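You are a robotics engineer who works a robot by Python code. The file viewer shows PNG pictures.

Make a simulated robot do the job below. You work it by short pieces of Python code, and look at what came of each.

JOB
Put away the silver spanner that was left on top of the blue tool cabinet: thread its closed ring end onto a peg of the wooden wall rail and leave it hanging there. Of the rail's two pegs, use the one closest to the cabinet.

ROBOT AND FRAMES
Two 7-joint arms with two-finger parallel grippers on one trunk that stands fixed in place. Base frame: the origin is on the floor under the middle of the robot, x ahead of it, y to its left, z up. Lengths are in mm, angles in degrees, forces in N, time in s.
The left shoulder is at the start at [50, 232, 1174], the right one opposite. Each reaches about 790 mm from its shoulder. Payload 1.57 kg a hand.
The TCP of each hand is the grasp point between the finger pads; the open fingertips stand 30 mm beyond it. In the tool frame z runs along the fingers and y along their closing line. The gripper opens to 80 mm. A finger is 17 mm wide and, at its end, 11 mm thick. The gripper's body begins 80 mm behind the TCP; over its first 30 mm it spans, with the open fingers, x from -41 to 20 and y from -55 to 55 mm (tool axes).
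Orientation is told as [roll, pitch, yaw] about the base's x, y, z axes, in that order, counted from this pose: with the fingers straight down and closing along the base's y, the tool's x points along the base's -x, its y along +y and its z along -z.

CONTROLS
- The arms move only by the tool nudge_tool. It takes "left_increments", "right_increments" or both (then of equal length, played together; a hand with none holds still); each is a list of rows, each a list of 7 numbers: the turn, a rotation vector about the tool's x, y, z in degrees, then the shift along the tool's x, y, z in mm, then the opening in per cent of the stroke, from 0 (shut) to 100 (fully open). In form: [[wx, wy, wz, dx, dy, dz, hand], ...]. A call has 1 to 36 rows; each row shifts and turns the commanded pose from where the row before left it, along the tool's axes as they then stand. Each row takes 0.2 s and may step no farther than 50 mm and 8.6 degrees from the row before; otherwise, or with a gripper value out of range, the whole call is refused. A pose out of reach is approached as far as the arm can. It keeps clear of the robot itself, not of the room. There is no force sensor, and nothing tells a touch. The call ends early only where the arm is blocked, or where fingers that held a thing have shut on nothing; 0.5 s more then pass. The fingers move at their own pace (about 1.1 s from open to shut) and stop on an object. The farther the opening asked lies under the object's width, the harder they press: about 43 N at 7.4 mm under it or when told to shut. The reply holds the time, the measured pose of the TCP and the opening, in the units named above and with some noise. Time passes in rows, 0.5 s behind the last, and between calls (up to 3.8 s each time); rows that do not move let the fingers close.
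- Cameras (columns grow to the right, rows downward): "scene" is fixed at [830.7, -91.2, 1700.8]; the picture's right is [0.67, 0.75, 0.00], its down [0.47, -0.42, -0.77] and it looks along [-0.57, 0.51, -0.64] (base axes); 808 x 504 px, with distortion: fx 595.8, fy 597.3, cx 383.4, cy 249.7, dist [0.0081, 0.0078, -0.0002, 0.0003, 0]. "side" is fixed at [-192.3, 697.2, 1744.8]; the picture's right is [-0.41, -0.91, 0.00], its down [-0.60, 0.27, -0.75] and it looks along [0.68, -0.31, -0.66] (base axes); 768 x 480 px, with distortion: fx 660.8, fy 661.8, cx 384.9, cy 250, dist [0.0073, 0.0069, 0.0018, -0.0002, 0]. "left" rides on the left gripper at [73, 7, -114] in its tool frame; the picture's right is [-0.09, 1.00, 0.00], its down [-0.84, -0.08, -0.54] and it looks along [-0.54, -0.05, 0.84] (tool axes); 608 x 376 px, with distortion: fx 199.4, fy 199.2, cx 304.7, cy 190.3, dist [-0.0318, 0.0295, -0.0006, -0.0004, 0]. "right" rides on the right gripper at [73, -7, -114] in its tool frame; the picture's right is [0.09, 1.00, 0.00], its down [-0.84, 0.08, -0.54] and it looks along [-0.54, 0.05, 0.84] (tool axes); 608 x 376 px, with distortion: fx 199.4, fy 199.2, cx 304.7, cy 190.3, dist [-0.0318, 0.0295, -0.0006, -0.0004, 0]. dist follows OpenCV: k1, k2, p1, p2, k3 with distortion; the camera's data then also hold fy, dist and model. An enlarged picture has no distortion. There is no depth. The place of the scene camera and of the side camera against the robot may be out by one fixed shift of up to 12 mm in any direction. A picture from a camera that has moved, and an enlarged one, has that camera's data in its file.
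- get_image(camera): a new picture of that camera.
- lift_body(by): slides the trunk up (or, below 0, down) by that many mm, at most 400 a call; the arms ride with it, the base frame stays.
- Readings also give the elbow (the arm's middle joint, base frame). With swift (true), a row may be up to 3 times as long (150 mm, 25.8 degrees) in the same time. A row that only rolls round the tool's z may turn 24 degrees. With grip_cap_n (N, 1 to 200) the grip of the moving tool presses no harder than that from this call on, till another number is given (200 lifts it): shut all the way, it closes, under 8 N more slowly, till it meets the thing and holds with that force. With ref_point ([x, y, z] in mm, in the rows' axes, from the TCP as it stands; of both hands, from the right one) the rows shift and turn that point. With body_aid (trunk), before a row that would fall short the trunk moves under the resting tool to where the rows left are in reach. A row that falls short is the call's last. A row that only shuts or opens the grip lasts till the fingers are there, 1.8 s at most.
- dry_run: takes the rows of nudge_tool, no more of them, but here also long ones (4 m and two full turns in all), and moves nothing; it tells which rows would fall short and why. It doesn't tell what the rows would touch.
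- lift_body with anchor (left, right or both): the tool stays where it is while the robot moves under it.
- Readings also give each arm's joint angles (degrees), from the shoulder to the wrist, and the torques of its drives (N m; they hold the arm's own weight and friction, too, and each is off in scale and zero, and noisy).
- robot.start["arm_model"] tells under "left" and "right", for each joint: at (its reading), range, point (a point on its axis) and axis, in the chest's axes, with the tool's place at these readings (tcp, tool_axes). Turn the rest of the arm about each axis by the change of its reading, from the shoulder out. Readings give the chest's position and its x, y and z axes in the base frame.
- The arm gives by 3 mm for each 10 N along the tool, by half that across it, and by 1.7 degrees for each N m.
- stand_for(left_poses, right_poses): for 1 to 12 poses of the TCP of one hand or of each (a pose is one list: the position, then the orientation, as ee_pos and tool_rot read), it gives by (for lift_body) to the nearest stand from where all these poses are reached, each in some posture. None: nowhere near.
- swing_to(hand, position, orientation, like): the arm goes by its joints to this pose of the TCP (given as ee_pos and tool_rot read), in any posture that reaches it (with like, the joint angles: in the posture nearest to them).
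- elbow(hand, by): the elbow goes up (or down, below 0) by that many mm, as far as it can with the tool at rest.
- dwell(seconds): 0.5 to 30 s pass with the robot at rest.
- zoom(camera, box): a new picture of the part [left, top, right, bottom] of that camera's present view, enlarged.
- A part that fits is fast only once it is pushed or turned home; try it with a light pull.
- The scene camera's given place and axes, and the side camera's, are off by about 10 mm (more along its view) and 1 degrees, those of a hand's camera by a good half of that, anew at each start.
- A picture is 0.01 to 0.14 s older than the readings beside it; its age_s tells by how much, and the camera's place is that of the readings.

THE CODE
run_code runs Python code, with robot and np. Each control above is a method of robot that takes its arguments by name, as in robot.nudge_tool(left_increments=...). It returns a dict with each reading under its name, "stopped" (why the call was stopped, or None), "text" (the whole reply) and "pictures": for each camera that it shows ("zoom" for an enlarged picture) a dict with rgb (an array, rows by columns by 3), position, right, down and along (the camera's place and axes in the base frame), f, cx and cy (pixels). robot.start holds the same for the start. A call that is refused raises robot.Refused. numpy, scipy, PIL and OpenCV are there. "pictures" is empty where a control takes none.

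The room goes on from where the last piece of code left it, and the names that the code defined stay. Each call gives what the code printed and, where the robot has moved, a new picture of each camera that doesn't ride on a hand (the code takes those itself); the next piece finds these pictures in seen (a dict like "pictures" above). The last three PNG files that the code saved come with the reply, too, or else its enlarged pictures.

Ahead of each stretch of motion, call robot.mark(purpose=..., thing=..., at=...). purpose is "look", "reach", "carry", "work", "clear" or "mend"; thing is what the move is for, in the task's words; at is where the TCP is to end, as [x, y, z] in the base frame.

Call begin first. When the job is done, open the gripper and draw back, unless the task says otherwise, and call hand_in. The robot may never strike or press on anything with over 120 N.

Request:
begin()

```text
The code runs in /workdir/runs/start0.
clock: 0.0
left_ee_pos: [252.9, 322.2, 1252.0]
left_tool_rot: [-0.1, 0.0, 0.1]
left_finger_gap: 79.8
left_joint angles: [10.2, 124.8, 31.1, 109.9, -39.7, 110.0, -143.5]
left_joint torques: [3.33, 6.05, 3.32, -3.61, 0.1, 0.04, -0.04]
left_elbow: [35.1, 467.3, 1349.0]
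right_ee_pos: [347.4, 11.6, 1333.2]
right_tool_rot: [0.1, -0.1, 0.0]
right_finger_gap: 80.0
right_joint angles: [142.7, -0.1, -93.2, 55.1, -41.9, 115.2, -114.9]
right_joint torques: [8.95, 3.12, 2.51, -3.68, 0.0, 0.0, 0.16]
right_elbow: [229.0, -210.8, 1406.9]
trunk travel left (down, up): [-342.0, 100.0]
chest position: [-0.2, -0.3, 1173.5]
chest axes: [[1.0, 0.0002, 0.0], [-0.0002, 1.0, 0.0], [0.0, 0.0, 1.0]]
at 0 s; pictures: scene, side
```

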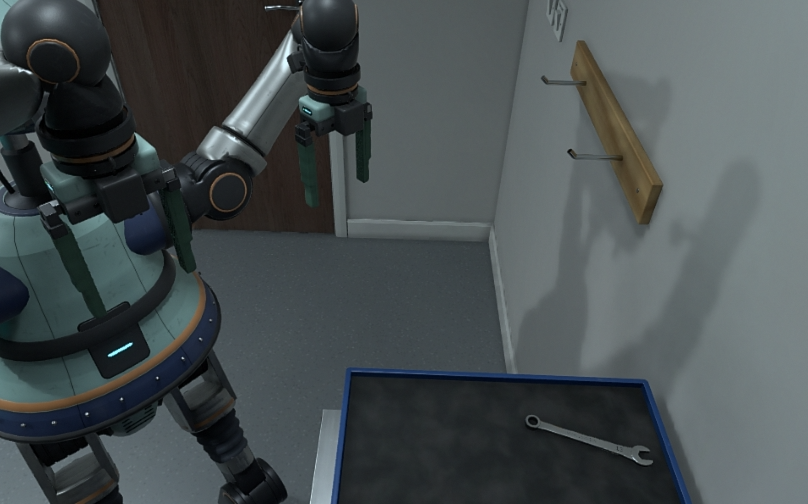

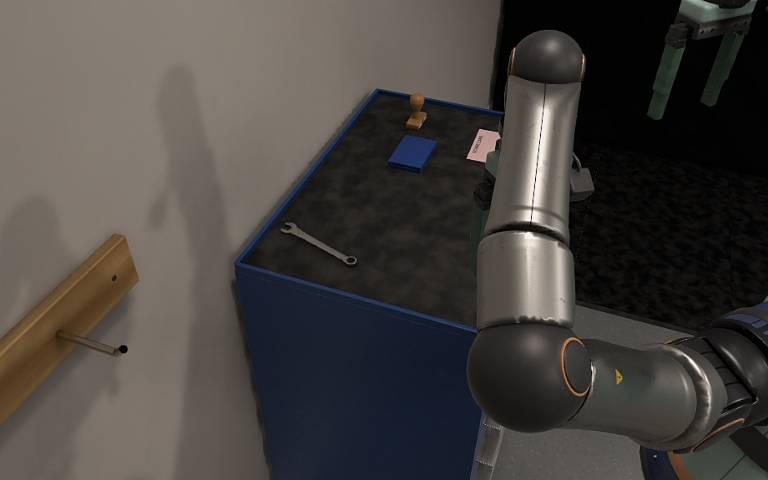

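```python
import json
print(robot.start.keys())
for k,v in robot.start.items():
    if k not in('pictures',): print(k, v)
for k,p in robot.start['pictures'].items():
    print(k,{a:b for a,b in p.items() if a!='rgb'})
from PIL import Image
z1=robot.zoom(camera='scene',box=[510,380,670,480])
z2=robot.zoom(camera='side',box=[260,200,380,280])
z3=robot.zoom(camera='scene',box=[520,30,700,230])
print({a:b for a,b in z1['pictures']['zoom'].items() if a!='rgb'}, z1['pictures']['zoom']['rgb'].shape)
```

```text
dict_keys(['stopped', 'text', 'clock', 'left_ee_pos', 'left_tool_rot', 'left_finger_gap', 'left_joint angles', 'left_joint torques', 'left_elbow', 'right_ee_pos', 'right_tool_rot', 'right_finger_gap', 'right_joint angles', 'right_joint torques', 'right_elbow', 'trunk travel left (down, up)', 'chest position', 'chest axes', 'pictures', 'arm_model'])
stopped None
text clock: 0.0
left_ee_pos: [252.9, 322.2, 1252.0]
left_tool_rot: [-0.1, 0.0, 0.1]
left_finger_gap: 79.8
left_joint angles: [10.2, 124.8, 31.1, 109.9, -39.7, 110.0, -143.5]
left_joint torques: [3.33, 6.05, 3.32, -3.61, 0.1, 0.04, -0.04]
left_elbow: [35.1, 467.3, 1349.0]
right_ee_pos: [347.4, 11.6, 1333.2]
right_tool_rot: [0.1, -0.1, 0.0]
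right_finger_gap: 80.0
right_joint angles: [142.7, -0.1, -93.2, 55.1, -41.9, 115.2, -114.9]
right_joint torques: [8.95, 3.12, 2.51, -3.68, 0.0, 0.0, 0.16]
right_elbow: [229.0, -210.8, 1406.9]
trunk travel left (down, up): [-342.0, 100.0]
chest position: [-0.2, -0.3, 1173.5]
chest axes: [[1.0, 0.0002, 0.0], [-0.0002, 1.0, 0.0], [0.0, 0.0, 1.0]]
clock 0.0
left_ee_pos [252.9, 322.2, 1252.0]
left_tool_rot [-0.1, 0.0, 0.1]
left_finger_gap 79.8
left_joint angles [10.2, 124.8, 31.1, 109.9, -39.7, 110.0, -143.5]
left_joint torques [3.33, 6.05, 3.32, -3.61, 0.1, 0.04, -0.04]
left_elbow [35.1, 467.3, 1349.0]
right_ee_pos [347.4, 11.6, 1333.2]
right_tool_rot [0.1, -0.1, 0.0]
right_finger_gap 80.0
right_joint angles [142.7, -0.1, -93.2, 55.1, -41.9, 115.2, -114.9]
right_joint torques [8.95, 3.12, 2.51, -3.68, 0.0, 0.0, 0.16]
right_elbow [229.0, -210.8, 1406.9]
trunk travel left (down, up) [-342.0, 100.0]
chest position [-0.2, -0.3, 1173.5]
chest axes [[1.0, 0.0002, 0.0], [-0.0002, 1.0, 0.0], [0.0, 0.0, 1.0]]
arm_model {'left': {'at': [10.18, 124.8, 31.12, 109.93, -39.7, 110.04, -143.48], 'range': [[-66.0, 170.0], [-23.0, 147.0], [-147.0, 147.0], [2.0, 144.0], [-164.0, 164.0], [-115.0, 115.0], [-172.0, 172.0]], 'point': [[50.0, 167.7, 0.0], [50.0, 232.1, 0.0], [41.1, 304.6, 49.6], [35.6, 468.0, 176.8], [107.9, 430.6, 222.6], [254.4, 322.6, 289.1], [254.4, 322.6, 234.1]], 'axis': [[0.0, -1.0, 0.0], [0.9843, 0.0, 0.1768], [0.1009, -0.8212, -0.5617], [0.633, 0.4885, -0.6006], [-0.756, 0.5572, -0.3435], [0.5936, 0.8048, -0.0009], [-0.0002, 0.0012, 1.0]], 'slides': [False, False, False, False, False, False, False], 'tcp': [254.5, 322.4, 79.1], 'tool_axes': [[-1.0, -0.0019, -0.0002], [-0.0019, 1.0, -0.0012], [0.0002, -0.0012, -1.0]]}, 'right': {'at': [142.74, -0.06, -93.2, 55.15, -41.93, 115.16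, -114.93], 'range': [[-66.0, 170.0], [-23.0, 147.0], [-147.0, 147.0], [2.0, 144.0], [-164.0, 164.0], [-115.0, 115.0], [-172.0, 172.0]], 'point': [[50.0, -167.7, 0.0], [50.0, -232.1, 0.0], [103.5, -232.0, 70.3], [229.2, -211.8, 233.7], [273.5, -148.4, 286.0], [347.5, 10.5, 368.7], [347.5, 10.6, 313.7]], 'axis': [[0.0, -1.0, 0.0], [0.7959, 0.0, -0.6055], [0.6055, 0.0011, 0.7959], [-0.7947, 0.0559, 0.6045], [0.382, 0.82, 0.4264], [-0.9065, 0.4223, 0.0], [0.0005, 0.0012, -1.0]], 'slides': [False, False, False, False, False, False, False], 'tcp': [347.6, 10.7, 158.7], 'tool_axes': [[-1.0, 0.0008, -0.0005], [0.0008, 1.0, 0.0012], [0.0005, 0.0012, -1.0]]}}
scene {'position': array([ 830.7,  -91.2, 1700.8]), 'right': array([0.6665, 0.7455, 0.    ]), 'down': array([ 0.4744, -0.4242, -0.7714]), 'along': array([-0.575 ,  0.5141, -0.6364]), 'f': 595.8, 'cx': 383.4, 'cy': 249.7, 'fy': 597.3, 'dist': array([ 0.0081,  0.0078, -0.0002,  0.0003,  0.    ]), 'model': 'radial', 'age_s': 0.092}
right {'position': array([ 274.5,    3.7, 1445.9]), 'right': array([-8.96e-02,  9.96e-01,  6.00e-04]), 'down': array([0.8375, 0.0751, 0.5412]), 'along': array([ 0.539 ,  0.049 , -0.8408]), 'f': 199.4, 'cx': 304.7, 'cy': 190.3, 'fy': 199.2, 'dist': array([-0.0318,  0.0295, -0.0006, -0.0004,  0.    ]), 'model': 'radial', 'age_s': 0.043}
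left {'position': array([ 182.1,  329. , 1368.7]), 'right': array([ 0.0892,  0.996 , -0.0019]), 'down': array([ 0.8362, -0.0739,  0.5434]), 'along': array([ 0.541 , -0.05  , -0.8395]), 'f': 199.4, 'cx': 304.7, 'cy': 190.3, 'fy': 199.2, 'dist': array([-0.0318,  0.0295, -0.0006, -0.0004,  0.    ]), 'model': 'radial', 'age_s': 0.027}
side {'position': array([-192.3,  697.2, 1744.8]), 'right': array([-0.4101, -0.912 ,  0.    ]), 'down': array([-0.6024,  0.2708, -0.7509]), 'along': array([ 0.6848, -0.3079, -0.6604]), 'f': 660.8, 'cx': 384.9, 'cy': 250.0, 'fy': 661.8, 'dist': array([ 0.0073,  0.0069,  0.0018, -0.0002,  0.    ]), 'model': 'radial', 'age_s': 0.051}
{'position': array([ 830.7,  -91.2, 1700.8]), 'right': array([0.6665, 0.7455, 0.    ]), 'down': array([ 0.4744, -0.4242, -0.7714]), 'along': array([-0.575 ,  0.5141, -0.6364]), 'f': 3020.1, 'cx': -640.4, 'cy': -656.6, 'age_s': 0.092} (507, 808, 3)
at 0 s; pictures: 002_zoom.png, 003_zoom.png, 004_zoom.png
```

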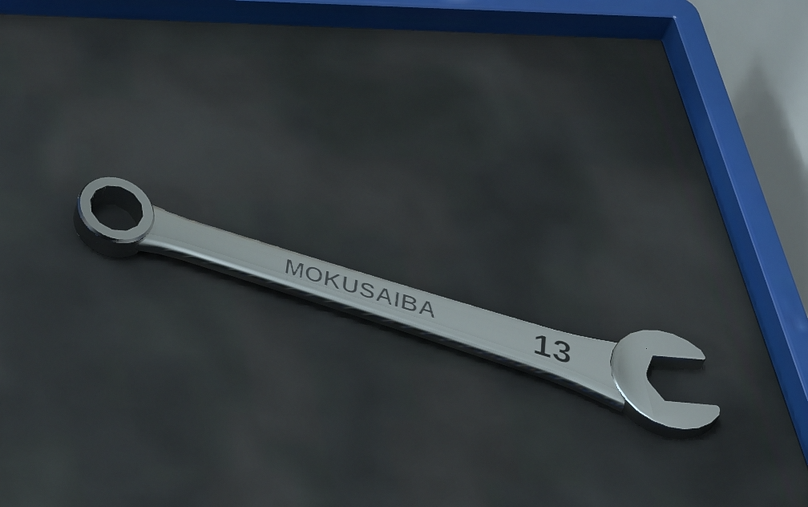

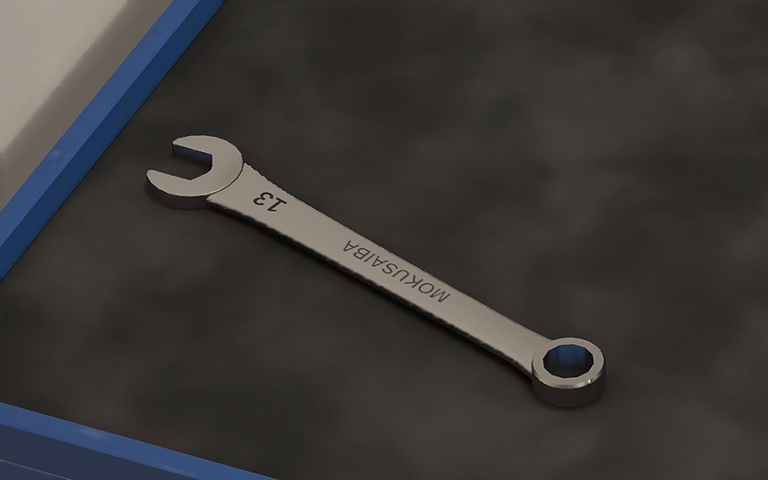

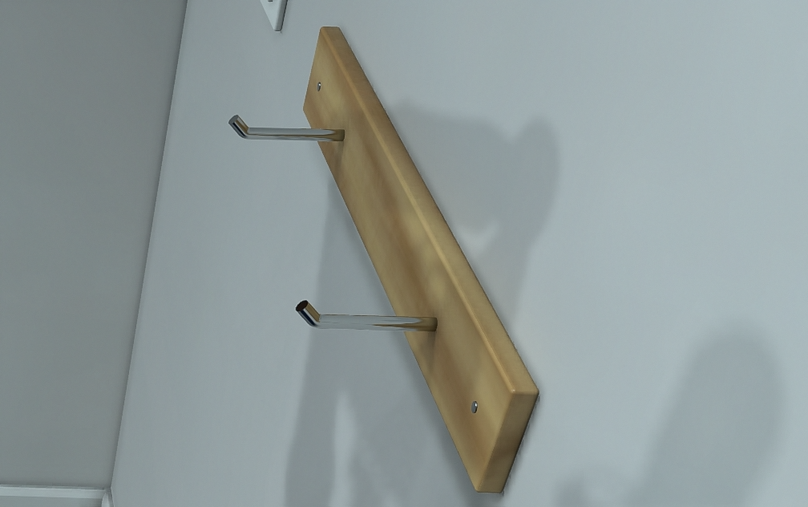

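```python
z4=robot.zoom(camera='scene',box=[550,125,650,188])
z5=robot.zoom(camera='side',box=[40,300,150,369])
z6=robot.zoom(camera='side',box=[0,210,200,430])
```

```text
at 0 s; pictures: 005_zoom.png, 006_zoom.png, 007_zoom.png
```

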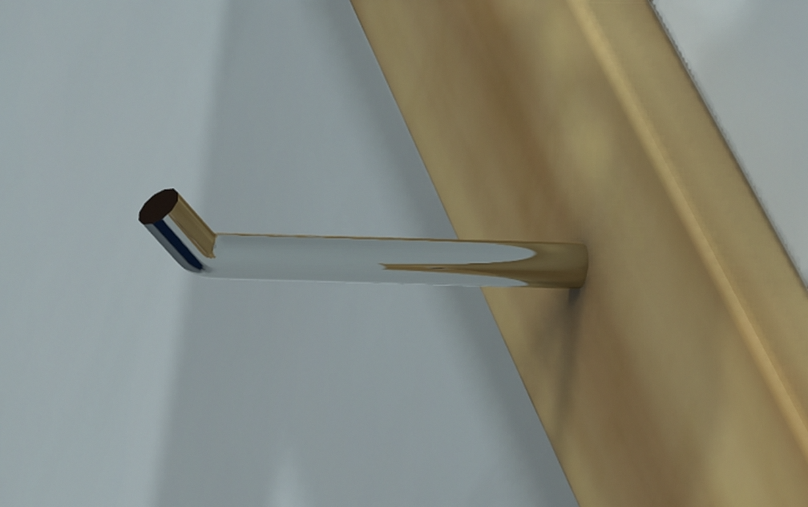

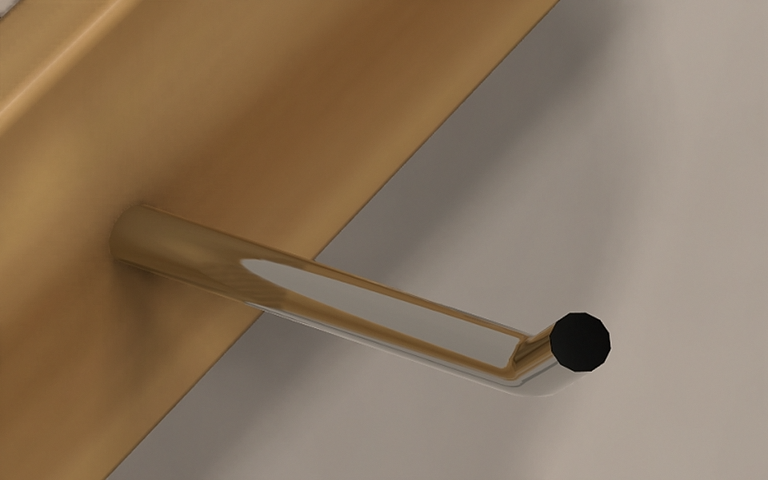

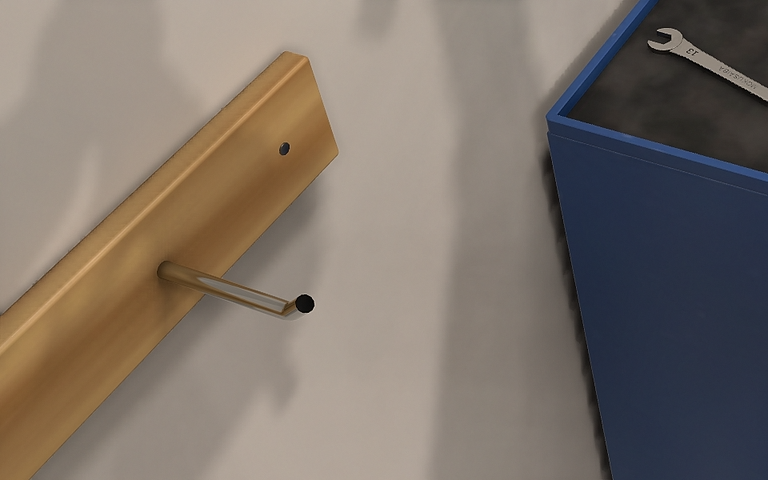

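```python
for c in ['left','right']:
    Image.fromarray(robot.start['pictures'][c]['rgb']).resize((1216,752),Image.LANCZOS).save(f's_{c}.png')
```

```text
at 0 s; pictures: s_left.png, s_right.png
```

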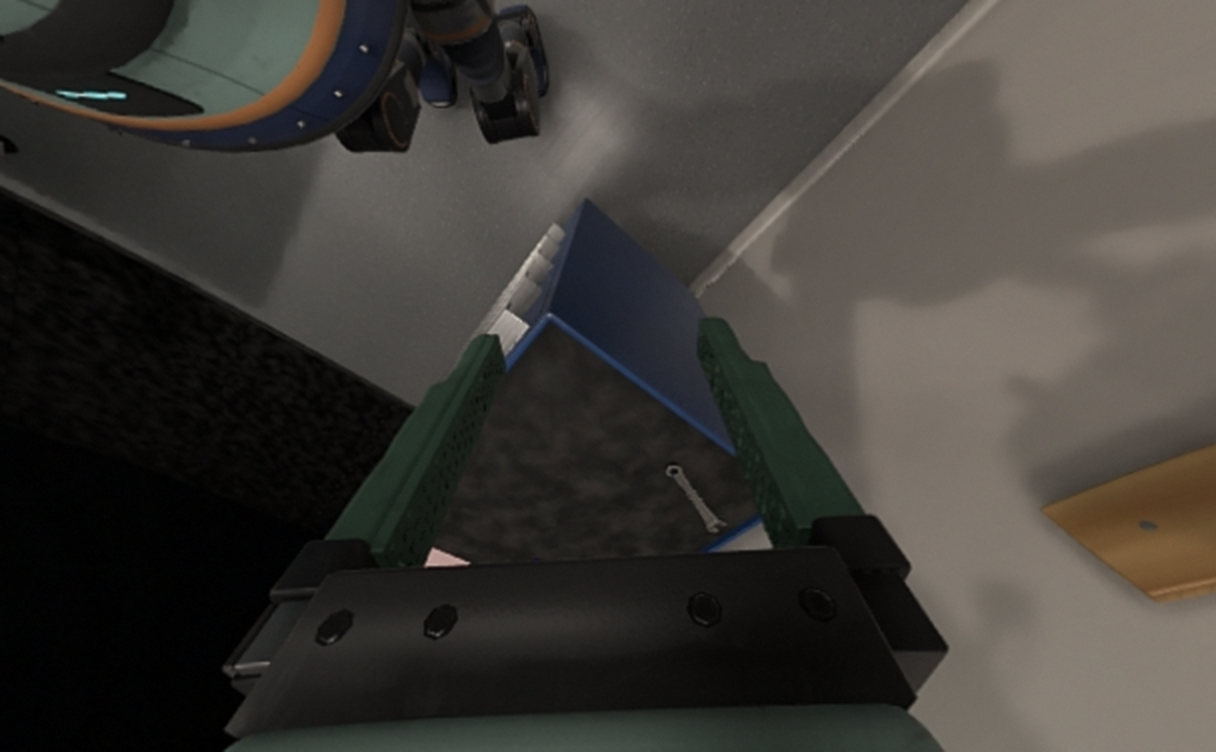

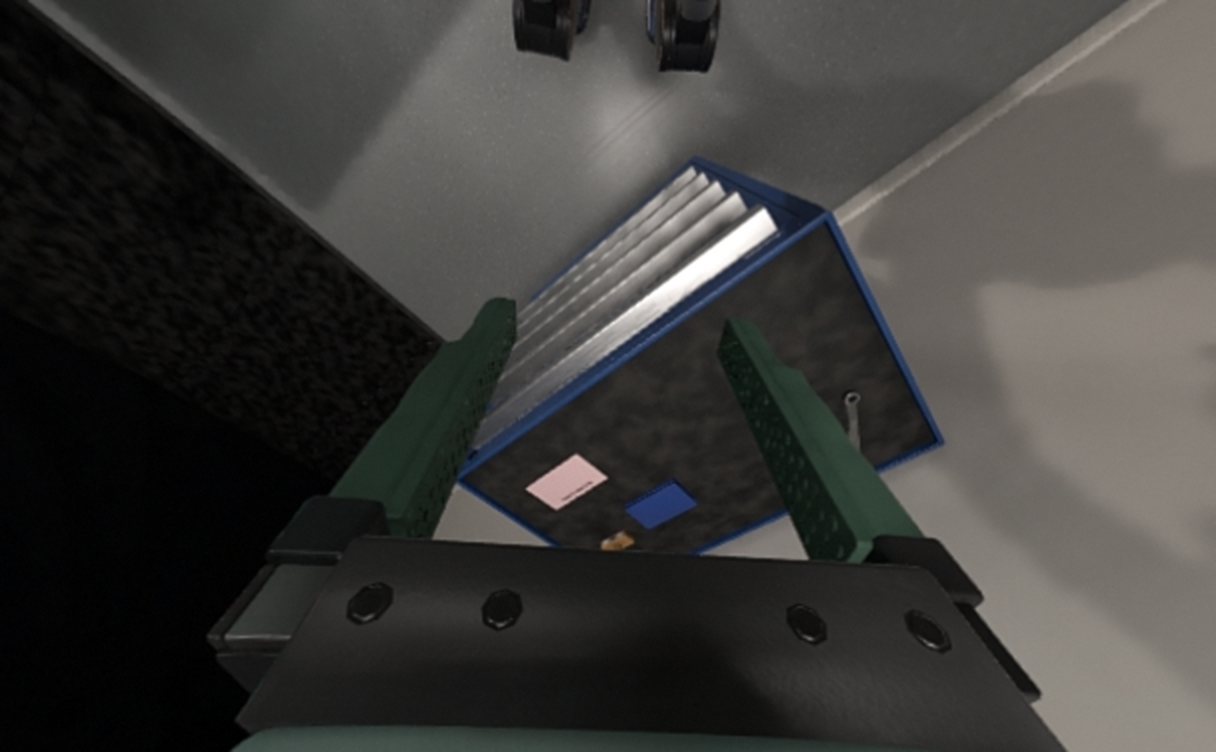

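```python
import cv2
from scipy.spatial.transform import Rotation as Rot
np.set_printoptions(precision=2,suppress=True,linewidth=160)
def P(z): 
    return z['pictures']['zoom'] if 'pictures' in z else z
def ray(p,u,v):
    p=P(p)
    if 'dist' in p and p['dist'] is not None:
        K=np.array([[p['f'],0,p['cx']],[0,p.get('fy',p['f']),p['cy']],[0,0,1]])
        x,y=cv2.undistortPoints(np.array([[[u,v]]],float),K,np.array(p['dist'],float))[0,0]
    else:
        x=(u-p['cx'])/p['f'];y=(v-p['cy'])/p.get('fy',p['f'])
    d=p['along']+x*p['right']+y*p['down']
    return np.array(p['position'],float),d/np.linalg.norm(d)
def proj(p,X):
    p=P(p)
    d=np.array(X,float)-p['position']
    c=np.array([d@p['right'],d@p['down'],d@p['along']])
    x,y=c[0]/c[2],c[1]/c[2]
    if 'dist' in p and p['dist'] is not None:
        k1,k2,p1,p2,k3=p['dist'];r2=x*x+y*y
        s=1+k1*r2+k2*r2*r2+k3*r2**3
        x,y=x*s+2*p1*x*y+p2*(r2+2*x*x),y*s+p1*(r2+2*y*y)+2*p2*x*y
    return np.array([p['f']*x+p['cx'],p.get('fy',p['f'])*y+p['cy']])
def tri(*rs):
    A=np.zeros((3,3));b=np.zeros(3)
    for o,d in rs:
        M=np.eye(3)-np.outer(d,d);A+=M;b+=M@o
    X=np.linalg.solve(A,b)
    return X,[round(float(np.linalg.norm(np.cross(X-o,d))),1) for o,d in rs]
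def onz(r,z):
    o,d=r;return o+d*(z-o[2])/d[2]
S=robot.start['pictures']
print('ring',tri(ray(z1,116,207),ray(z2,568,360)))
print('ring+hands',tri(ray(z1,116,207),ray(z2,568,360),ray(S['left'],673/2,471/2),ray(S['right'],852/2,398/2)))
print('jaw tip a',tri(ray(z1,705,355),ray(z2,147,173)))
print('jaw tip b',tri(ray(z1,719,409),ray(z2,173,142)))
print('jaw throat',tri(ray(z1,648,376),ray(z2,211,170)))
print('tip',tri(ray(z4,158,206),ray(z5,580,342)))
print('bend',tri(ray(z4,203,255),ray(z5,525,367)))
print('root',tri(ray(z4,580,265),ray(z5,130,232)))
print('screw',tri(ray(z3,474,407),ray(z6,284,149)))
print('cab corner',tri(ray(S['scene'],646,380),ray(S['side'],236,263)))
print('cab corner inner',tri(ray(z1,672,17),ray(z6,556,116)))
print('rail corner top',tri(ray(z3,515,393),ray(z6,306,57)))
print('rail corner bot',tri(ray(z3,476,490),ray(z6,338,153)))
```

```text
ring (array([602.  , 401.76, 976.43]), [3.2, 3.2])
ring+hands (array([596.08, 395.33, 970.66]), [6.9, 13.6, 14.9, 15.4])
jaw tip a (array([735.68, 485.69, 973.05]), [4.0, 4.0])
jaw tip b (array([746.54, 473.79, 973.11]), [4.1, 4.1])
jaw throat (array([728.72, 467.73, 973.63]), [3.7, 3.7])
tip (array([ 366.53,  763.85, 1171.14]), [3.0, 3.0])
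bend (array([ 375.21,  773.54, 1159.47]), [3.9, 3.9])
root (array([ 432.52,  830.48, 1159.84]), [3.6, 3.6])
screw (array([ 503.78,  759.73, 1158.45]), [3.8, 3.8])
cab corner (array([671.75, 584.93, 979.38]), [3.4, 3.4])
cab corner inner (array([671.8 , 579.71, 976.81]), [4.5, 4.5])
rail corner top (array([ 534.78,  733.81, 1195.8 ]), [3.7, 3.7])
rail corner bot (array([ 531.62,  733.77, 1120.52]), [3.9, 3.9])
at 0 s; pictures: none, as the robot has not moved
```

```python
f1=robot.zoom(camera='scene',box=[270,130,400,215])
f2=robot.zoom(camera='scene',box=[55,225,215,325])
f3=robot.zoom(camera='side',box=[625,45,753,125])
```

```text
at 0 s; pictures: 008_zoom.png, 009_zoom.png, 010_zoom.png
```

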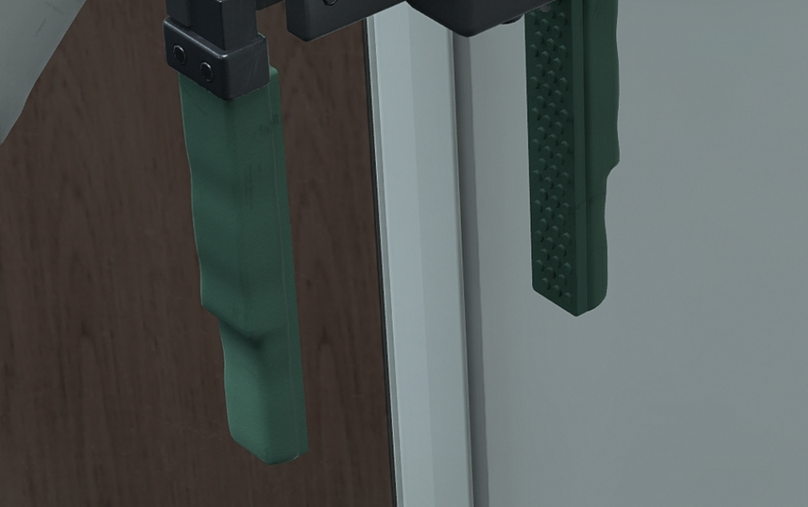

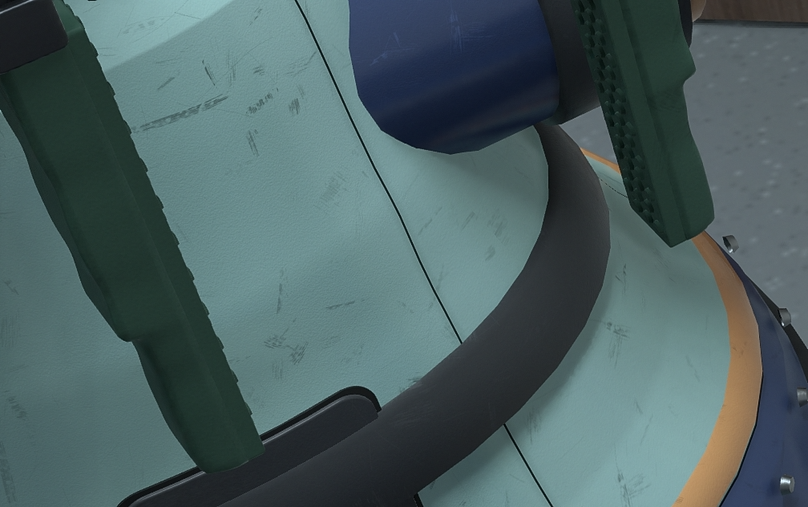

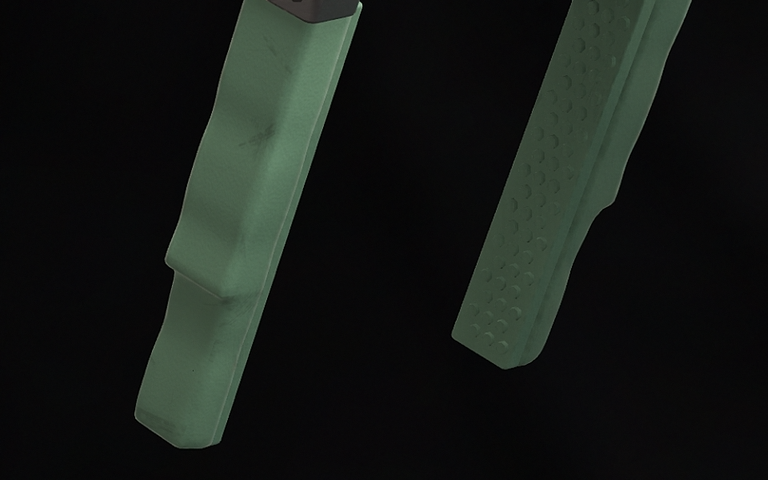

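```python
h1=robot.zoom(camera='left',box=[195,150,297,213])
h2=robot.zoom(camera='left',box=[315,150,417,213])
h3=robot.zoom(camera='left',box=[300,215,402,278])
```

```text
at 0 s; pictures: 011_zoom.png, 012_zoom.png, 013_zoom.png
```

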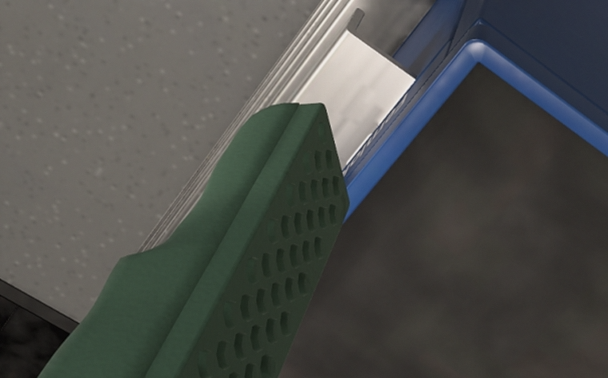

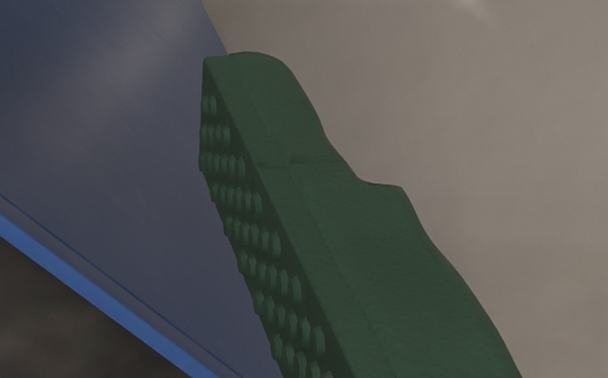

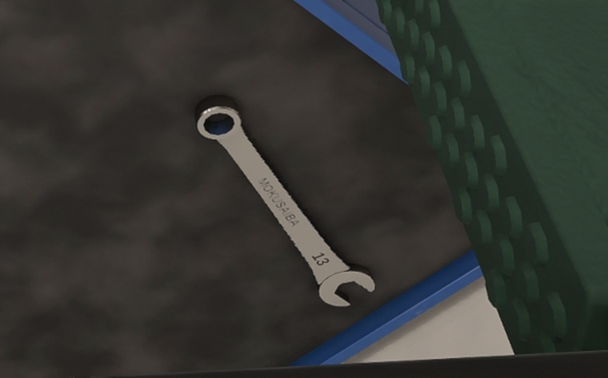

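```python
h4=robot.zoom(camera='left',box=[506,235,608,305])
g1=robot.zoom(camera='scene',box=[300,345,434,429])
g2=robot.zoom(camera='side',box=[200,225,328,305])
```

```text
at 0 s; pictures: 014_zoom.png, 015_zoom.png, 016_zoom.png
```

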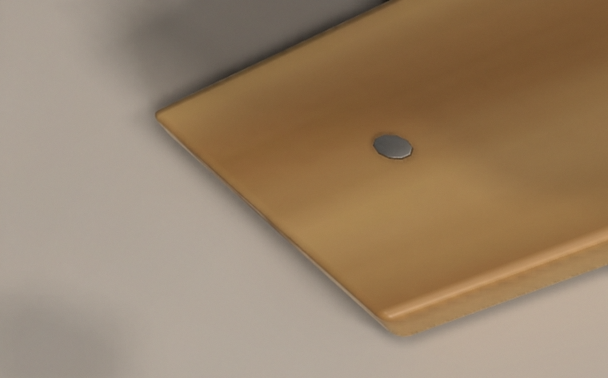

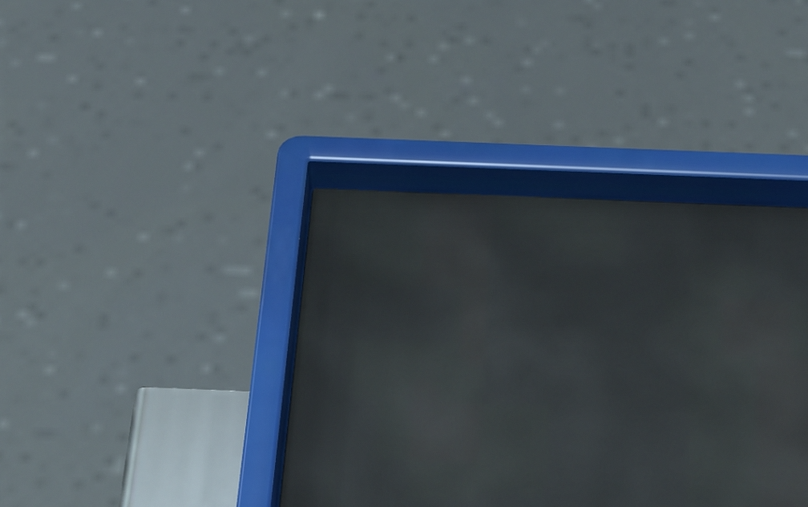

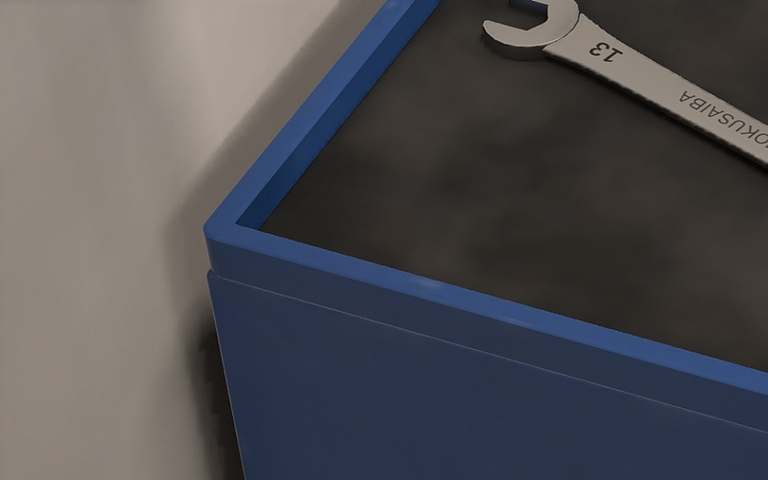

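```python
r1=robot.zoom(camera='right',box=[195,135,297,198])
r2=robot.zoom(camera='right',box=[335,95,475,182])
r3=robot.zoom(camera='right',box=[390,180,492,243])
```

```text
at 0 s; pictures: 017_zoom.png, 018_zoom.png, 019_zoom.png
```

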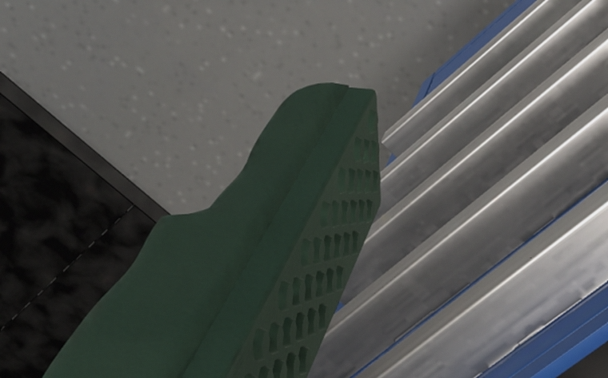

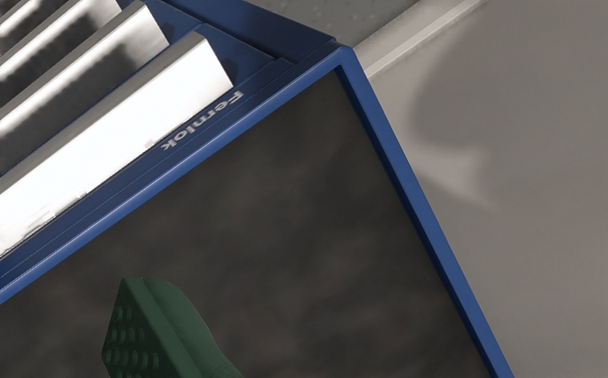

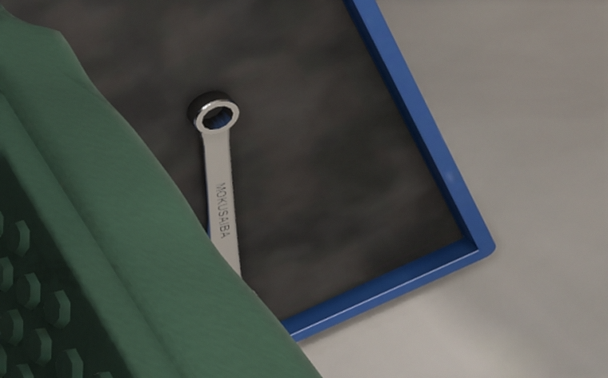

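```python
r4=robot.zoom(camera='right',box=[255,215,357,278])
g3=robot.zoom(camera='side',box=[375,105,503,185])
g4=robot.zoom(camera='side',box=[420,215,548,295])
```

```text
at 0 s; pictures: 020_zoom.png, 021_zoom.png, 022_zoom.png
```

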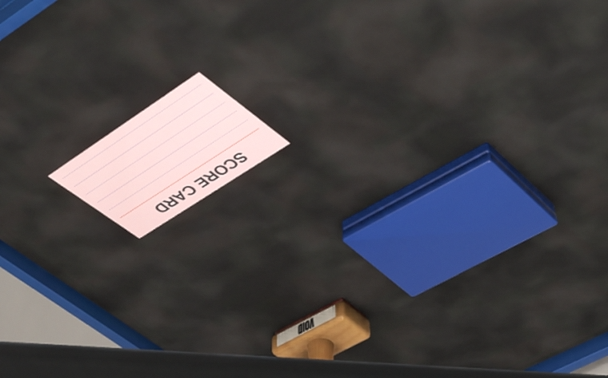

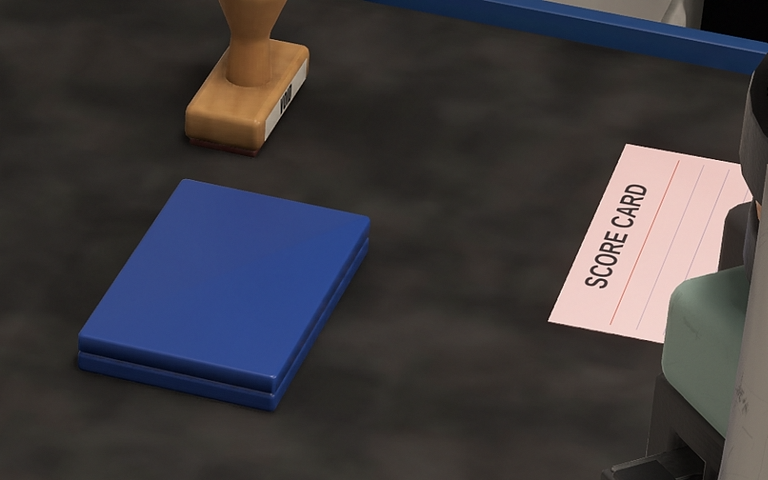

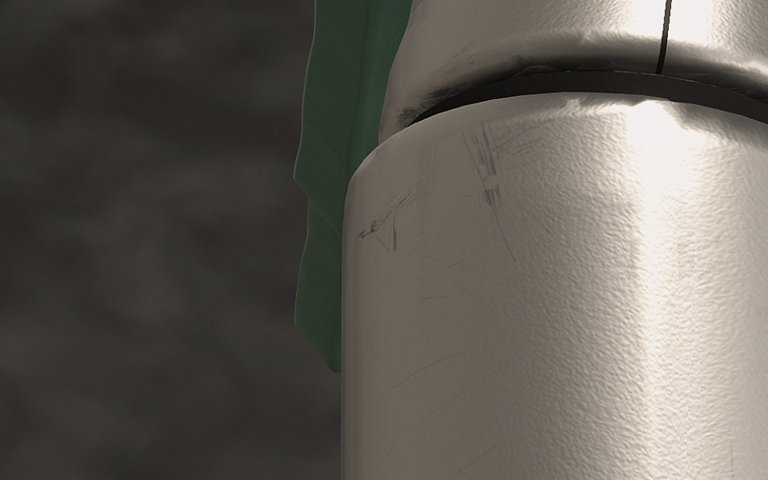

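```python
print(h1.keys()); print(h1['text'])
for h in (h1,h2,h3,h4,r1,r2,r3,r4):
    p=P(h);print(p['position'],np.round(p['along'],4).tolist(),np.round(p['right'],4).tolist(),p['f'])
a=robot.get_image(camera='left');print(a.keys());print(a['text'])
print(robot.stand_for(left_poses=[[655,430,1000,0,0,27.6]]))
print(robot.stand_for(left_poses=[[645,425,1000,0,-20,27.6]]))
print(robot.stand_for(left_poses=[[645,425,1000,0,-30,27.6]]))
```

```text
dict_keys(['stopped', 'text', '5.92 times; it has an f, cx and cy of its own', 'pictures'])
5.92 times; it has an f, cx and cy of its own
[ 182.1  329.  1368.7] [0.541, -0.05, -0.8395] [0.0892, 0.996, -0.0019] 1181.1
[ 182.1  329.  1368.7] [0.541, -0.05, -0.8395] [0.0892, 0.996, -0.0019] 1177.6
[ 182.1  329.  1368.7] [0.541, -0.05, -0.8395] [0.0892, 0.996, -0.0019] 1177.6
[ 182.1  329.  1368.7] [0.541, -0.05, -0.8395] [0.0892, 0.996, -0.0019] 1051.4
[ 274.5    3.7 1445.9] [0.539, 0.049, -0.8408] [-0.0896, 0.996, 0.0006] 1179.9
[ 274.5    3.7 1445.9] [0.539, 0.049, -0.8408] [-0.0896, 0.996, 0.0006] 856.6
[ 274.5    3.7 1445.9] [0.539, 0.049, -0.8408] [-0.0896, 0.996, 0.0006] 1181.1
[ 274.5    3.7 1445.9] [0.539, 0.049, -0.8408] [-0.0896, 0.996, 0.0006] 1179.9
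dict_keys(['stopped', 'text', 'taken', 'pictures'])
taken
{'stopped': None, 'text': 'by: None', 'by': None, 'pictures': {}}
{'stopped': None, 'text': 'by: None', 'by': None, 'pictures': {}}
{'stopped': None, 'text': 'by: 0.0', 'by': 0.0, 'pictures': {}}
at 0 s; pictures: scene, side
```

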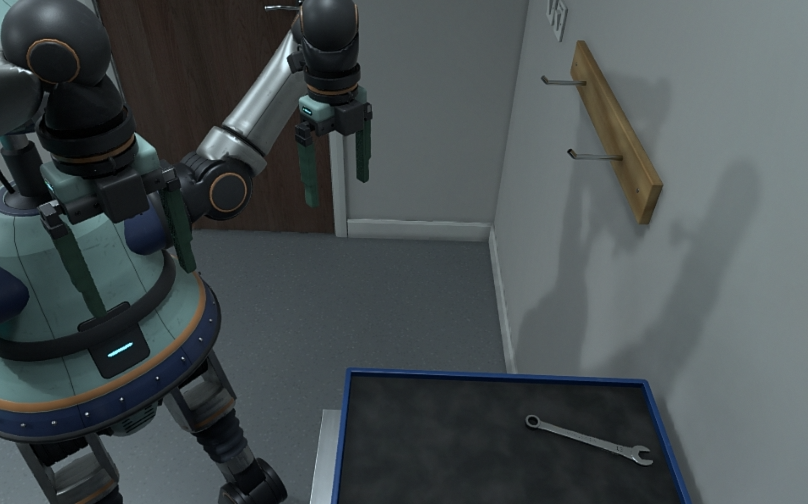

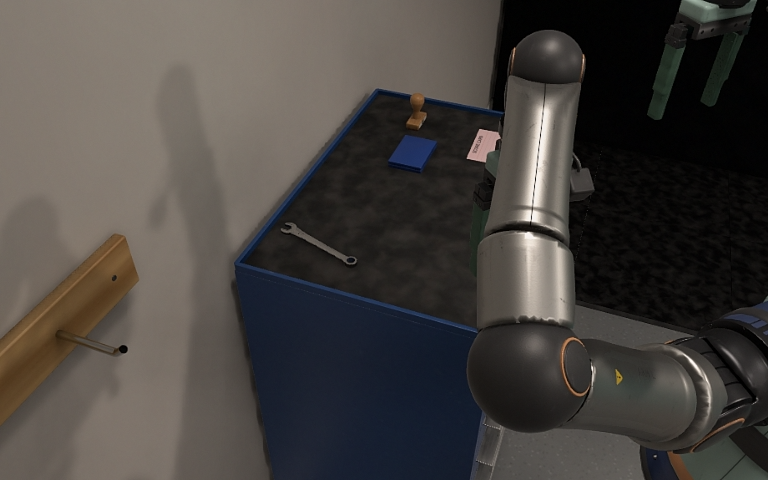

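```python
from scipy.optimize import least_squares
R0=np.diag([-1.,1,-1])
def rpy2R(r): return Rot.from_euler('xyz',r,degrees=True).as_matrix()@R0
def R2rpy(R): return Rot.from_matrix(R@R0).as_euler('xyz',degrees=True)
def orth(M):
    U,_,V=np.linalg.svd(M);return U@V
def camR(p): p=P(p);return orth(np.c_[p['right'],p['down'],p['along']])
def rv(v): return Rot.from_rotvec(np.radians(v)).as_matrix()
AM=robot.start['arm_model']
def fk(q,side='left',chest=np.array([0,0,1173.5]),full=False):
    m=AM[side];R=np.eye(3);t=np.zeros(3);pts=[]
    for i in range(7):
        ax=np.array(m['axis'][i]);ax/=np.linalg.norm(ax);pt=np.array(m['point'][i])
        pts.append(R@pt+t+chest)
        Ri=rv(ax*(q[i]-m['at'][i]))
        t=R@(pt-Ri@pt)+t;R=R@Ri
    p=R@np.array(m['tcp'])+t+chest;Rt=R@orth(np.array(m['tool_axes']).T)
    return (p,Rt,pts) if full else (p,Rt)
st=robot.start
MOUNT={'left':(np.array([73.,7,-114]),rpy2R(st['left_tool_rot']).T@camR(S['left'])),
       'right':(np.array([73.,-7,-114]),rpy2R(st['right_tool_rot']).T@camR(S['right']))}
ST={}
def add_station(name,rd,side,pic=None):
    ps=[np.array(rd[side+'_ee_pos'])];Rs=[rpy2R(rd[side+'_tool_rot'])]
    p,R=fk(rd[side+'_joint angles'],side,np.array([0,0,rd['chest position'][2]]))
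    if pic is not None:
        Rc=camR(pic)@MOUNT[side][1].T;Rs.append(Rc);ps.append(P(pic)['position']-Rc@MOUNT[side][0])
    print(name,'read/cam',ps,'fk',p)
    ST[name]=dict(p=np.mean(ps,0),R=orth(sum(Rs)),gap=rd[side+'_finger_gap'],side=side)
add_station('L0',st,'left',S['left']);add_station('R0',st,'right',S['right'])
def nrm(p,u,v):
    p=P(p)
    if 'dist' in p:
        K=np.array([[p['f'],0,p['cx']],[0,p['fy'],p['cy']],[0,0,1]])
        return cv2.undistortPoints(np.array([[[u,v]]],float),K,np.array(p['dist'],float))[0,0]
    return np.array([(u-p['cx'])/p['f'],(v-p['cy'])/p['f']])
OBS=[]
def ob(cam,pic,pt,u,v,s=1.5):
    OBS.append((cam,pt,nrm(pic,u,v),P(pic)['f'],s))
# finger corners: ('F',station,sx,sy) tool signs
ob('scene',f1,('F','L0',-1,1),577,317);ob('scene',f1,('F','L0',1,1),533,290);ob('scene',f1,('F','L0',-1,-1),308,451)
ob('scene',f2,('F','R0',-1,1),671,247);ob('scene',f2,('F','R0',1,1),631,207,2.5);ob('scene',f2,('F','R0',-1,-1),265,452)
ob('side',f3,('F','R0',1,-1),505,370);ob('side',f3,('F','R0',-1,-1),451,336);ob('side',f3,('F','R0',1,1),221,442)
ob('L0',h1,('F','L0',1,-1),324,103);ob('L0',h1,('F','L0',-1,-1),350,207,3);ob('L0',h2,('F','L0',1,1),204,57);ob('L0',h2,('F','L0',-1,1),199,165,3)
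ob('R0',r1,('F','R0',1,-1),376,90);ob('R0',r1,('F','R0',-1,-1),381,203,3);ob('R0',r2,('F','R0',1,1),123,277);ob('R0',r2,('F','R0',-1,1),102,355,3)
ob('scene',z1,'ring',116,207);ob('side',z2,'ring',568,360);ob('L0',h3,'ring',218.5,123.5);ob('R0',r3,'ring',217,117.5)
ob('scene',z1,'jawA',705,357,2.5);ob('side',z2,'jawA',148,171,2.5);ob('L0',h3,'jawA',372,291,2.5)
ob('scene',z1,'jawB',718,407,2.5);ob('side',z2,'jawB',173,143,2.5);ob('L0',h3,'jawB',349,305,2.5)
ob('scene',z1,'n13',552,349,2);ob('side',z2,'n13',270,203,2);ob('L0',h3,'n13',321,259)
ob('scene',z1,'txt',360,288,2);ob('side',z2,'txt',396,271,2);ob('L0',h3,'txt',279.5,202.5);ob('R0',r3,'txt',223,210.5)
ob('scene',z3,'screw',474,407);ob('side',z6,'screw',284.5,149);ob('L0',h4,'screw',393,146.5)
ob('scene',z1,'cB',672,17);ob('side',g2,'cB',235,223);ob('R0',r3,'cB',479,249)
ob('scene',z1,'mB',663,40);ob('R0',r3,'mB',464,238)
ob('scene',g1,'cF',308,157);ob('L0',h1,'cF',478,61);ob('R0',r2,'cF',342,64)
ob('R0',r4,'card1',290,143.5);ob('side',g3,'card1',548,321.5)
ob('R0',r4,'card2',140,238);ob('side',g3,'card2',626,144)
ob('scene',z4,'tip',158,206);ob('side',z5,'tip',580,342)
ob('scene',z4,'bend',205,255,4);ob('side',z5,'bend',526,366,4)
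ob('scene',z4,'root',578,266,4);ob('side',z5,'root',133,232,4)
SAMEZ=[('cB','cF',.3),('card1','card2',.2),('mB','card1',.7),('jawA','jawB',.3),('n13','txt',.8)]
TOOLPTS=set()
def BA(verbose=True):
    lms=sorted({o[1] for o in OBS if isinstance(o[1],str)})
    tls=sorted({o[1][2] for o in OBS if not isinstance(o[1],str) and o[1][0]=='T'})
    idx={};n=0
    for k in ['scene','side','left','right']+list(ST): idx[k]=slice(n,n+6);n+=6
    for k in lms+['T'+t for t in tls]+['fing']: idx[k]=slice(n,n+3);n+=3
    def stp(x,k): d=x[idx[k]];return ST[k]['p']+d[:3],ST[k]['R']@rv(d[3:])
    def cam(x,k):
        if k in('scene','side'):
            d=x[idx[k]];return S[k]['position']+d[:3],camR(S[k])@rv(d[3:])
        p,R=stp(x,k);sd=ST[k]['side'];d=x[idx[sd]]
        return p+R@(MOUNT[sd][0]+d[:3]),R@MOUNT[sd][1]@rv(d[3:])
    x0=np.zeros(n)
    for k in lms:
        rs=[]
        for o in OBS:
            if o[1]==k:
                p,R=cam(x0,o[0]);d=R@np.r_[o[2],1];rs.append((p,d/np.linalg.norm(d)))
        x0[idx[k]]=tri(*rs)[0]
    def res(x):
        C={k:cam(x,k) for k in ['scene','side']+list(ST)};T={k:stp(x,k) for k in ST};r=[];fg=x[idx['fing']]
        for c,pt,m,f,s in OBS:
            if isinstance(pt,str): X=x[idx[pt]]
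            elif pt[0]=='F':
                p,R=T[pt[1]];X=p+R@np.array([pt[2]*(8.5+fg[0]),pt[3]*(ST[pt[1]]['gap']/2+fg[1]),30+fg[2]])
            else:
                p,R=T[pt[1]];X=p+R@x[idx['T'+pt[2]]]
            p,R=C[c];v=R.T@(X-p);r+=list((v[:2]/v[2]-m)*f/s)
        for k in('scene','side'): d=x[idx[k]];r+=list(d[:3]/10)+list(d[3:]/.8)
        for k in('left','right'): d=x[idx[k]];r+=list(d[:3]/4)+list(d[3:]/.5)
        for k in ST: d=x[idx[k]];r+=list(d[:3]/.8)+list(d[3:]/.1)
        r+=list(fg/np.array([1,1,.7]))
        for a,b,s in SAMEZ: r.append((x[idx[a]][2]-x[idx[b]][2])/s)
        return np.array(r)
    o=least_squares(res,x0,loss='soft_l1',f_scale=2);x=o.x;sd=np.sqrt(np.diag(np.linalg.pinv(o.jac.T@o.jac)))
    if verbose:
        for k in idx: print(k,x[idx[k]],'+-',sd[idx[k]])
    r=res(x);print('rms',np.sqrt(np.mean(r[:2*len(OBS)]**2)))
    for i,ob_ in enumerate(OBS):
        if np.abs(r[2*i:2*i+2]).max()>2: print('big',ob_[0],ob_[1],r[2*i:2*i+2]*ob_[4])
    return dict(x={k:x[idx[k]] for k in idx},sd={k:sd[idx[k]] for k in idx},cam={k:cam(x,k) for k in ['scene','side']+list(ST)},st={k:stp(x,k) for k in ST})
B=BA()
```

```text
L0 read/cam [array([ 252.9,  322.2, 1252. ]), array([ 255.11,  321.93, 1254.71])] fk [ 254.67  322.39 1252.71]
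R0 read/cam [array([ 347.4,   11.6, 1333.2]), array([ 347.7 ,   10.9 , 1332.04])] fk [ 347.58   10.81 1332.02]
scene [-20.5   -7.63   4.1   -0.73   0.44   0.23] +- [4.04 2.16 2.84 0.18 0.24 0.14]
side [-3.69 -4.29 -9.88 -0.01  0.62 -0.36] +- [3.44 3.26 3.08 0.17 0.18 0.11]
left [ 2.53  2.88 -3.08  0.38  0.44 -0.3 ] +- [0.62 0.66 1.08 0.2  0.2  0.13]
right [-5.11 -3.1   0.7  -0.44 -0.09  0.02] +- [0.69 0.48 1.1  0.19 0.16 0.12]
L0 [-0.    0.13  0.16 -0.    0.01 -0.01] +- [0.72 0.76 0.74 0.09 0.1  0.09]
R0 [ 0.12 -0.06 -0.13 -0.05 -0.01 -0.  ] +- [0.72 0.76 0.73 0.09 0.1  0.09]
bend [ 367.28  762.42 1151.65] +- [1.6  2.83 1.74]
cB [662.03 566.2  971.14] +- [1.89 2.45 1.79]
cF [349.54 254.72 971.19] +- [1.13 1.15 1.76]
card1 [796.6   43.36 961.95] +- [2.93 1.74 2.34]
card2 [888.84 -42.73 961.96] +- [3.58 2.09 2.35]
jawA [725.51 472.85 966.8 ] +- [2.08 2.25 1.98]
jawB [735.46 461.66 966.8 ] +- [2.11 2.23 1.98]
mB [662.68 564.74 961.87] +- [1.91 2.84 2.28]
n13 [696.29 444.05 967.27] +- [1.96 2.08 1.93]
ring [590.74 390.09 970.84] +- [1.59 1.71 1.79]
root [ 424.19  818.41 1151.3 ] +- [1.69 3.11 1.75]
screw [ 494.76  747.99 1150.64] +- [1.56 2.78 1.49]
tip [ 358.12  752.78 1163.32] +- [1.42 2.72 1.54]
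txt [650.78 420.89 967.74] +- [1.8  1.92 1.88]
fing [-0.3   0.77  0.04] +- [0.12 0.21 0.68]
rms 0.282185012433765
at 0 s; pictures: none, as the robot has not moved
```

```python
from scipy.spatial.transform import Slerp
UP=np.array([0,0,1.])
def unit(v): v=np.array(v,float);return v/np.linalg.norm(v)
def rows_from(p0,Ra,poses,grips):
    rows=[];p,R=np.array(p0,float),Ra
    for (pn,Rn),g in zip(poses,grips):
        w=np.degrees(Rot.from_matrix(R.T@Rn).as_rotvec());d=R.T@(pn-p)
        rows.append([float(v) for v in (*w,*d,g)]);p,R=pn,Rn
    return rows
def ease(n): 
    t=np.arange(1,n+1)/n;return t*t*(3-2*t)
def line(p0,Ra,p1,Rb,n,e=True):
    w=Rot.from_matrix(Ra.T@Rb).as_rotvec();ts=ease(n) if e else np.arange(1,n+1)/n
    return [(p0+(p1-p0)*t,Ra@Rot.from_rotvec(w*t).as_matrix()) for t in ts]
X=B['x']
a=X['n13']-X['ring'];a[2]=0;a=unit(a);yaw=np.degrees(np.arctan2(a[1],a[0]));print(yaw)
def grasp_pose(L,phi,zc):
    R=rpy2R([0,-phi,yaw]);c=X['ring']+a*L;c[2]=zc
    return c-R@np.array([8.3,0,30]),R
pL,RL=B['st']['L0']
for L,phi in[(60,12),(60,15),(60,18),(60,20),(60,22),(60,25),(50,15),(50,20),(70,22),(70,25)]:
    pg,Rg=grasp_pose(L,phi,962.5)
    pp=pg+UP*50
    poses=line(pL,RL,pp,Rg,16)+line(pp,Rg,pg,Rg,4)
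    d=robot.dry_run(left_increments=rows_from(pL,RL,poses,[50]*20))
    print(L,phi,pg,np.linalg.norm(pg-210*Rg[:,2]-np.array([50,232,1173.5])).round(),d['text'])
# peg dims
for nm,pic,cam,wpx in(('tip',z5,'side',59),):
    p,R=B['cam'][cam];print('peg dia',wpx/P(pic)['f']*((X[nm]-p)@R[:,2]))
print(X['root']-X['bend'],X['bend']-X['tip'])
def cray(cam,pic,u,v):
    p,R=B['cam'][cam];return p,unit(R@np.r_[nrm(pic,u,v),1])
zt=X['ring'][2]
print('bore',np.linalg.norm(onz(cray('side',z2,543,360),zt)-onz(cray('side',z2,594,360),zt)),'outer',np.linalg.norm(onz(cray('side',z2,531,360),zt)-onz(cray('side',z2,606,360),zt)))
nn=np.cross(UP,a)
for uv in[(300,252),(290,283),(400,281),(390,315),(500,311),(490,349)]:
    q=onz(cray('scene',z1,*uv),967.7)-X['ring'];print(uv,round(q@a,1),round(q@nn,1))
```

```text
27.07473988250994
60 12 [645.83 418.25 993.57] 582.0 left hand would fall short: row 14, 15, 16, 19 (row 14: joint 1, 2 at its end (1 is at the shoulder); short by 20.0 mm and 1.0 degrees; another posture of the arm reaches the last pose; with body_aid the robot looks for a place from which the rows are in reach)
60 15 [644.38 417.51 993.63] 570.0 left hand would fall short: row 14, 15, 16, 19 (row 14: joint 1, 2 at its end (1 is at the shoulder); short by 6.0 mm and 0.0 degrees; another posture of the arm reaches the last pose; with body_aid the robot looks for a place from which the rows are in reach)
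60 18 [642.93 416.77 993.6 ] 558.0 left hand would fall short: row 15, 16, 19 (row 15: joint 1, 2 at its end (1 is at the shoulder); short by 8.0 mm and 0.0 degrees; another posture of the arm reaches the last pose; with body_aid the robot looks for a place from which the rows are in reach)
60 20 [641.97 416.28 993.53] 550.0 left hand would fall short: row 16, 19 (row 16: joint 1, 2 at its end (1 is at the shoulder); short by 5.0 mm and 0.0 degrees; another posture of the arm reaches the last pose; with body_aid the robot looks for a place from which the rows are in reach)
60 22 [641.01 415.79 993.42] 542.0 left hand would fall short: row 19 (row 19: joint 1, 2 at its end (1 is at the shoulder); short by 17.0 mm and 0.0 degrees; another posture of the arm reaches the last pose; with body_aid the robot looks for a place from which the rows are in reach)
60 25 [639.57 415.05 993.2 ] 530.0 every row is in reach
50 15 [635.48 412.96 993.63] 560.0 left hand would fall short: row 15, 16, 19 (row 15: joint 1, 2 at its end (1 is at the shoulder); short by 9.0 mm and 0.0 degrees; another posture of the arm reaches the last pose; with body_aid the robot looks for a place from which the rows are in reach)
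50 20 [633.06 411.73 993.53] 540.0 left hand would fall short: row 20 (row 20: joint 1, 2 at its end (1 is at the shoulder); short by 9.0 mm and 0.0 degrees; another posture of the arm reaches the last pose; with body_aid the robot looks for a place from which the rows are in reach)
70 22 [649.91 420.34 993.42] 552.0 left hand would fall short: row 16, 18, 19 (row 16: joint 1, 2 at its end (1 is at the shoulder); short by 7.0 mm and 0.0 degrees; another posture of the arm reaches the last pose; with body_aid the robot looks for a place from which the rows are in reach)
70 25 [648.47 419.6  993.2 ] 540.0 left hand would fall short: row 19 (row 19: joint 1, 2 at its end (1 is at the shoulder); short by 10.0 mm and 0.0 degrees; another posture of the arm reaches the last pose; with body_aid the robot looks for a place from which the rows are in reach)
peg dia 9.43349534931906
[56.91 55.99 -0.34] [  9.16   9.64 -11.68]
bore 14.58272396851778 outer 21.44518262796379
(300, 252) 50.6 6.0
(290, 283) 49.3 -5.0
(400, 281) 77.7 6.4
(390, 315) 76.3 -5.4
(500, 311) 104.4 6.6
(490, 349) 102.8 -6.4
at 0 s; pictures: scene, side
```

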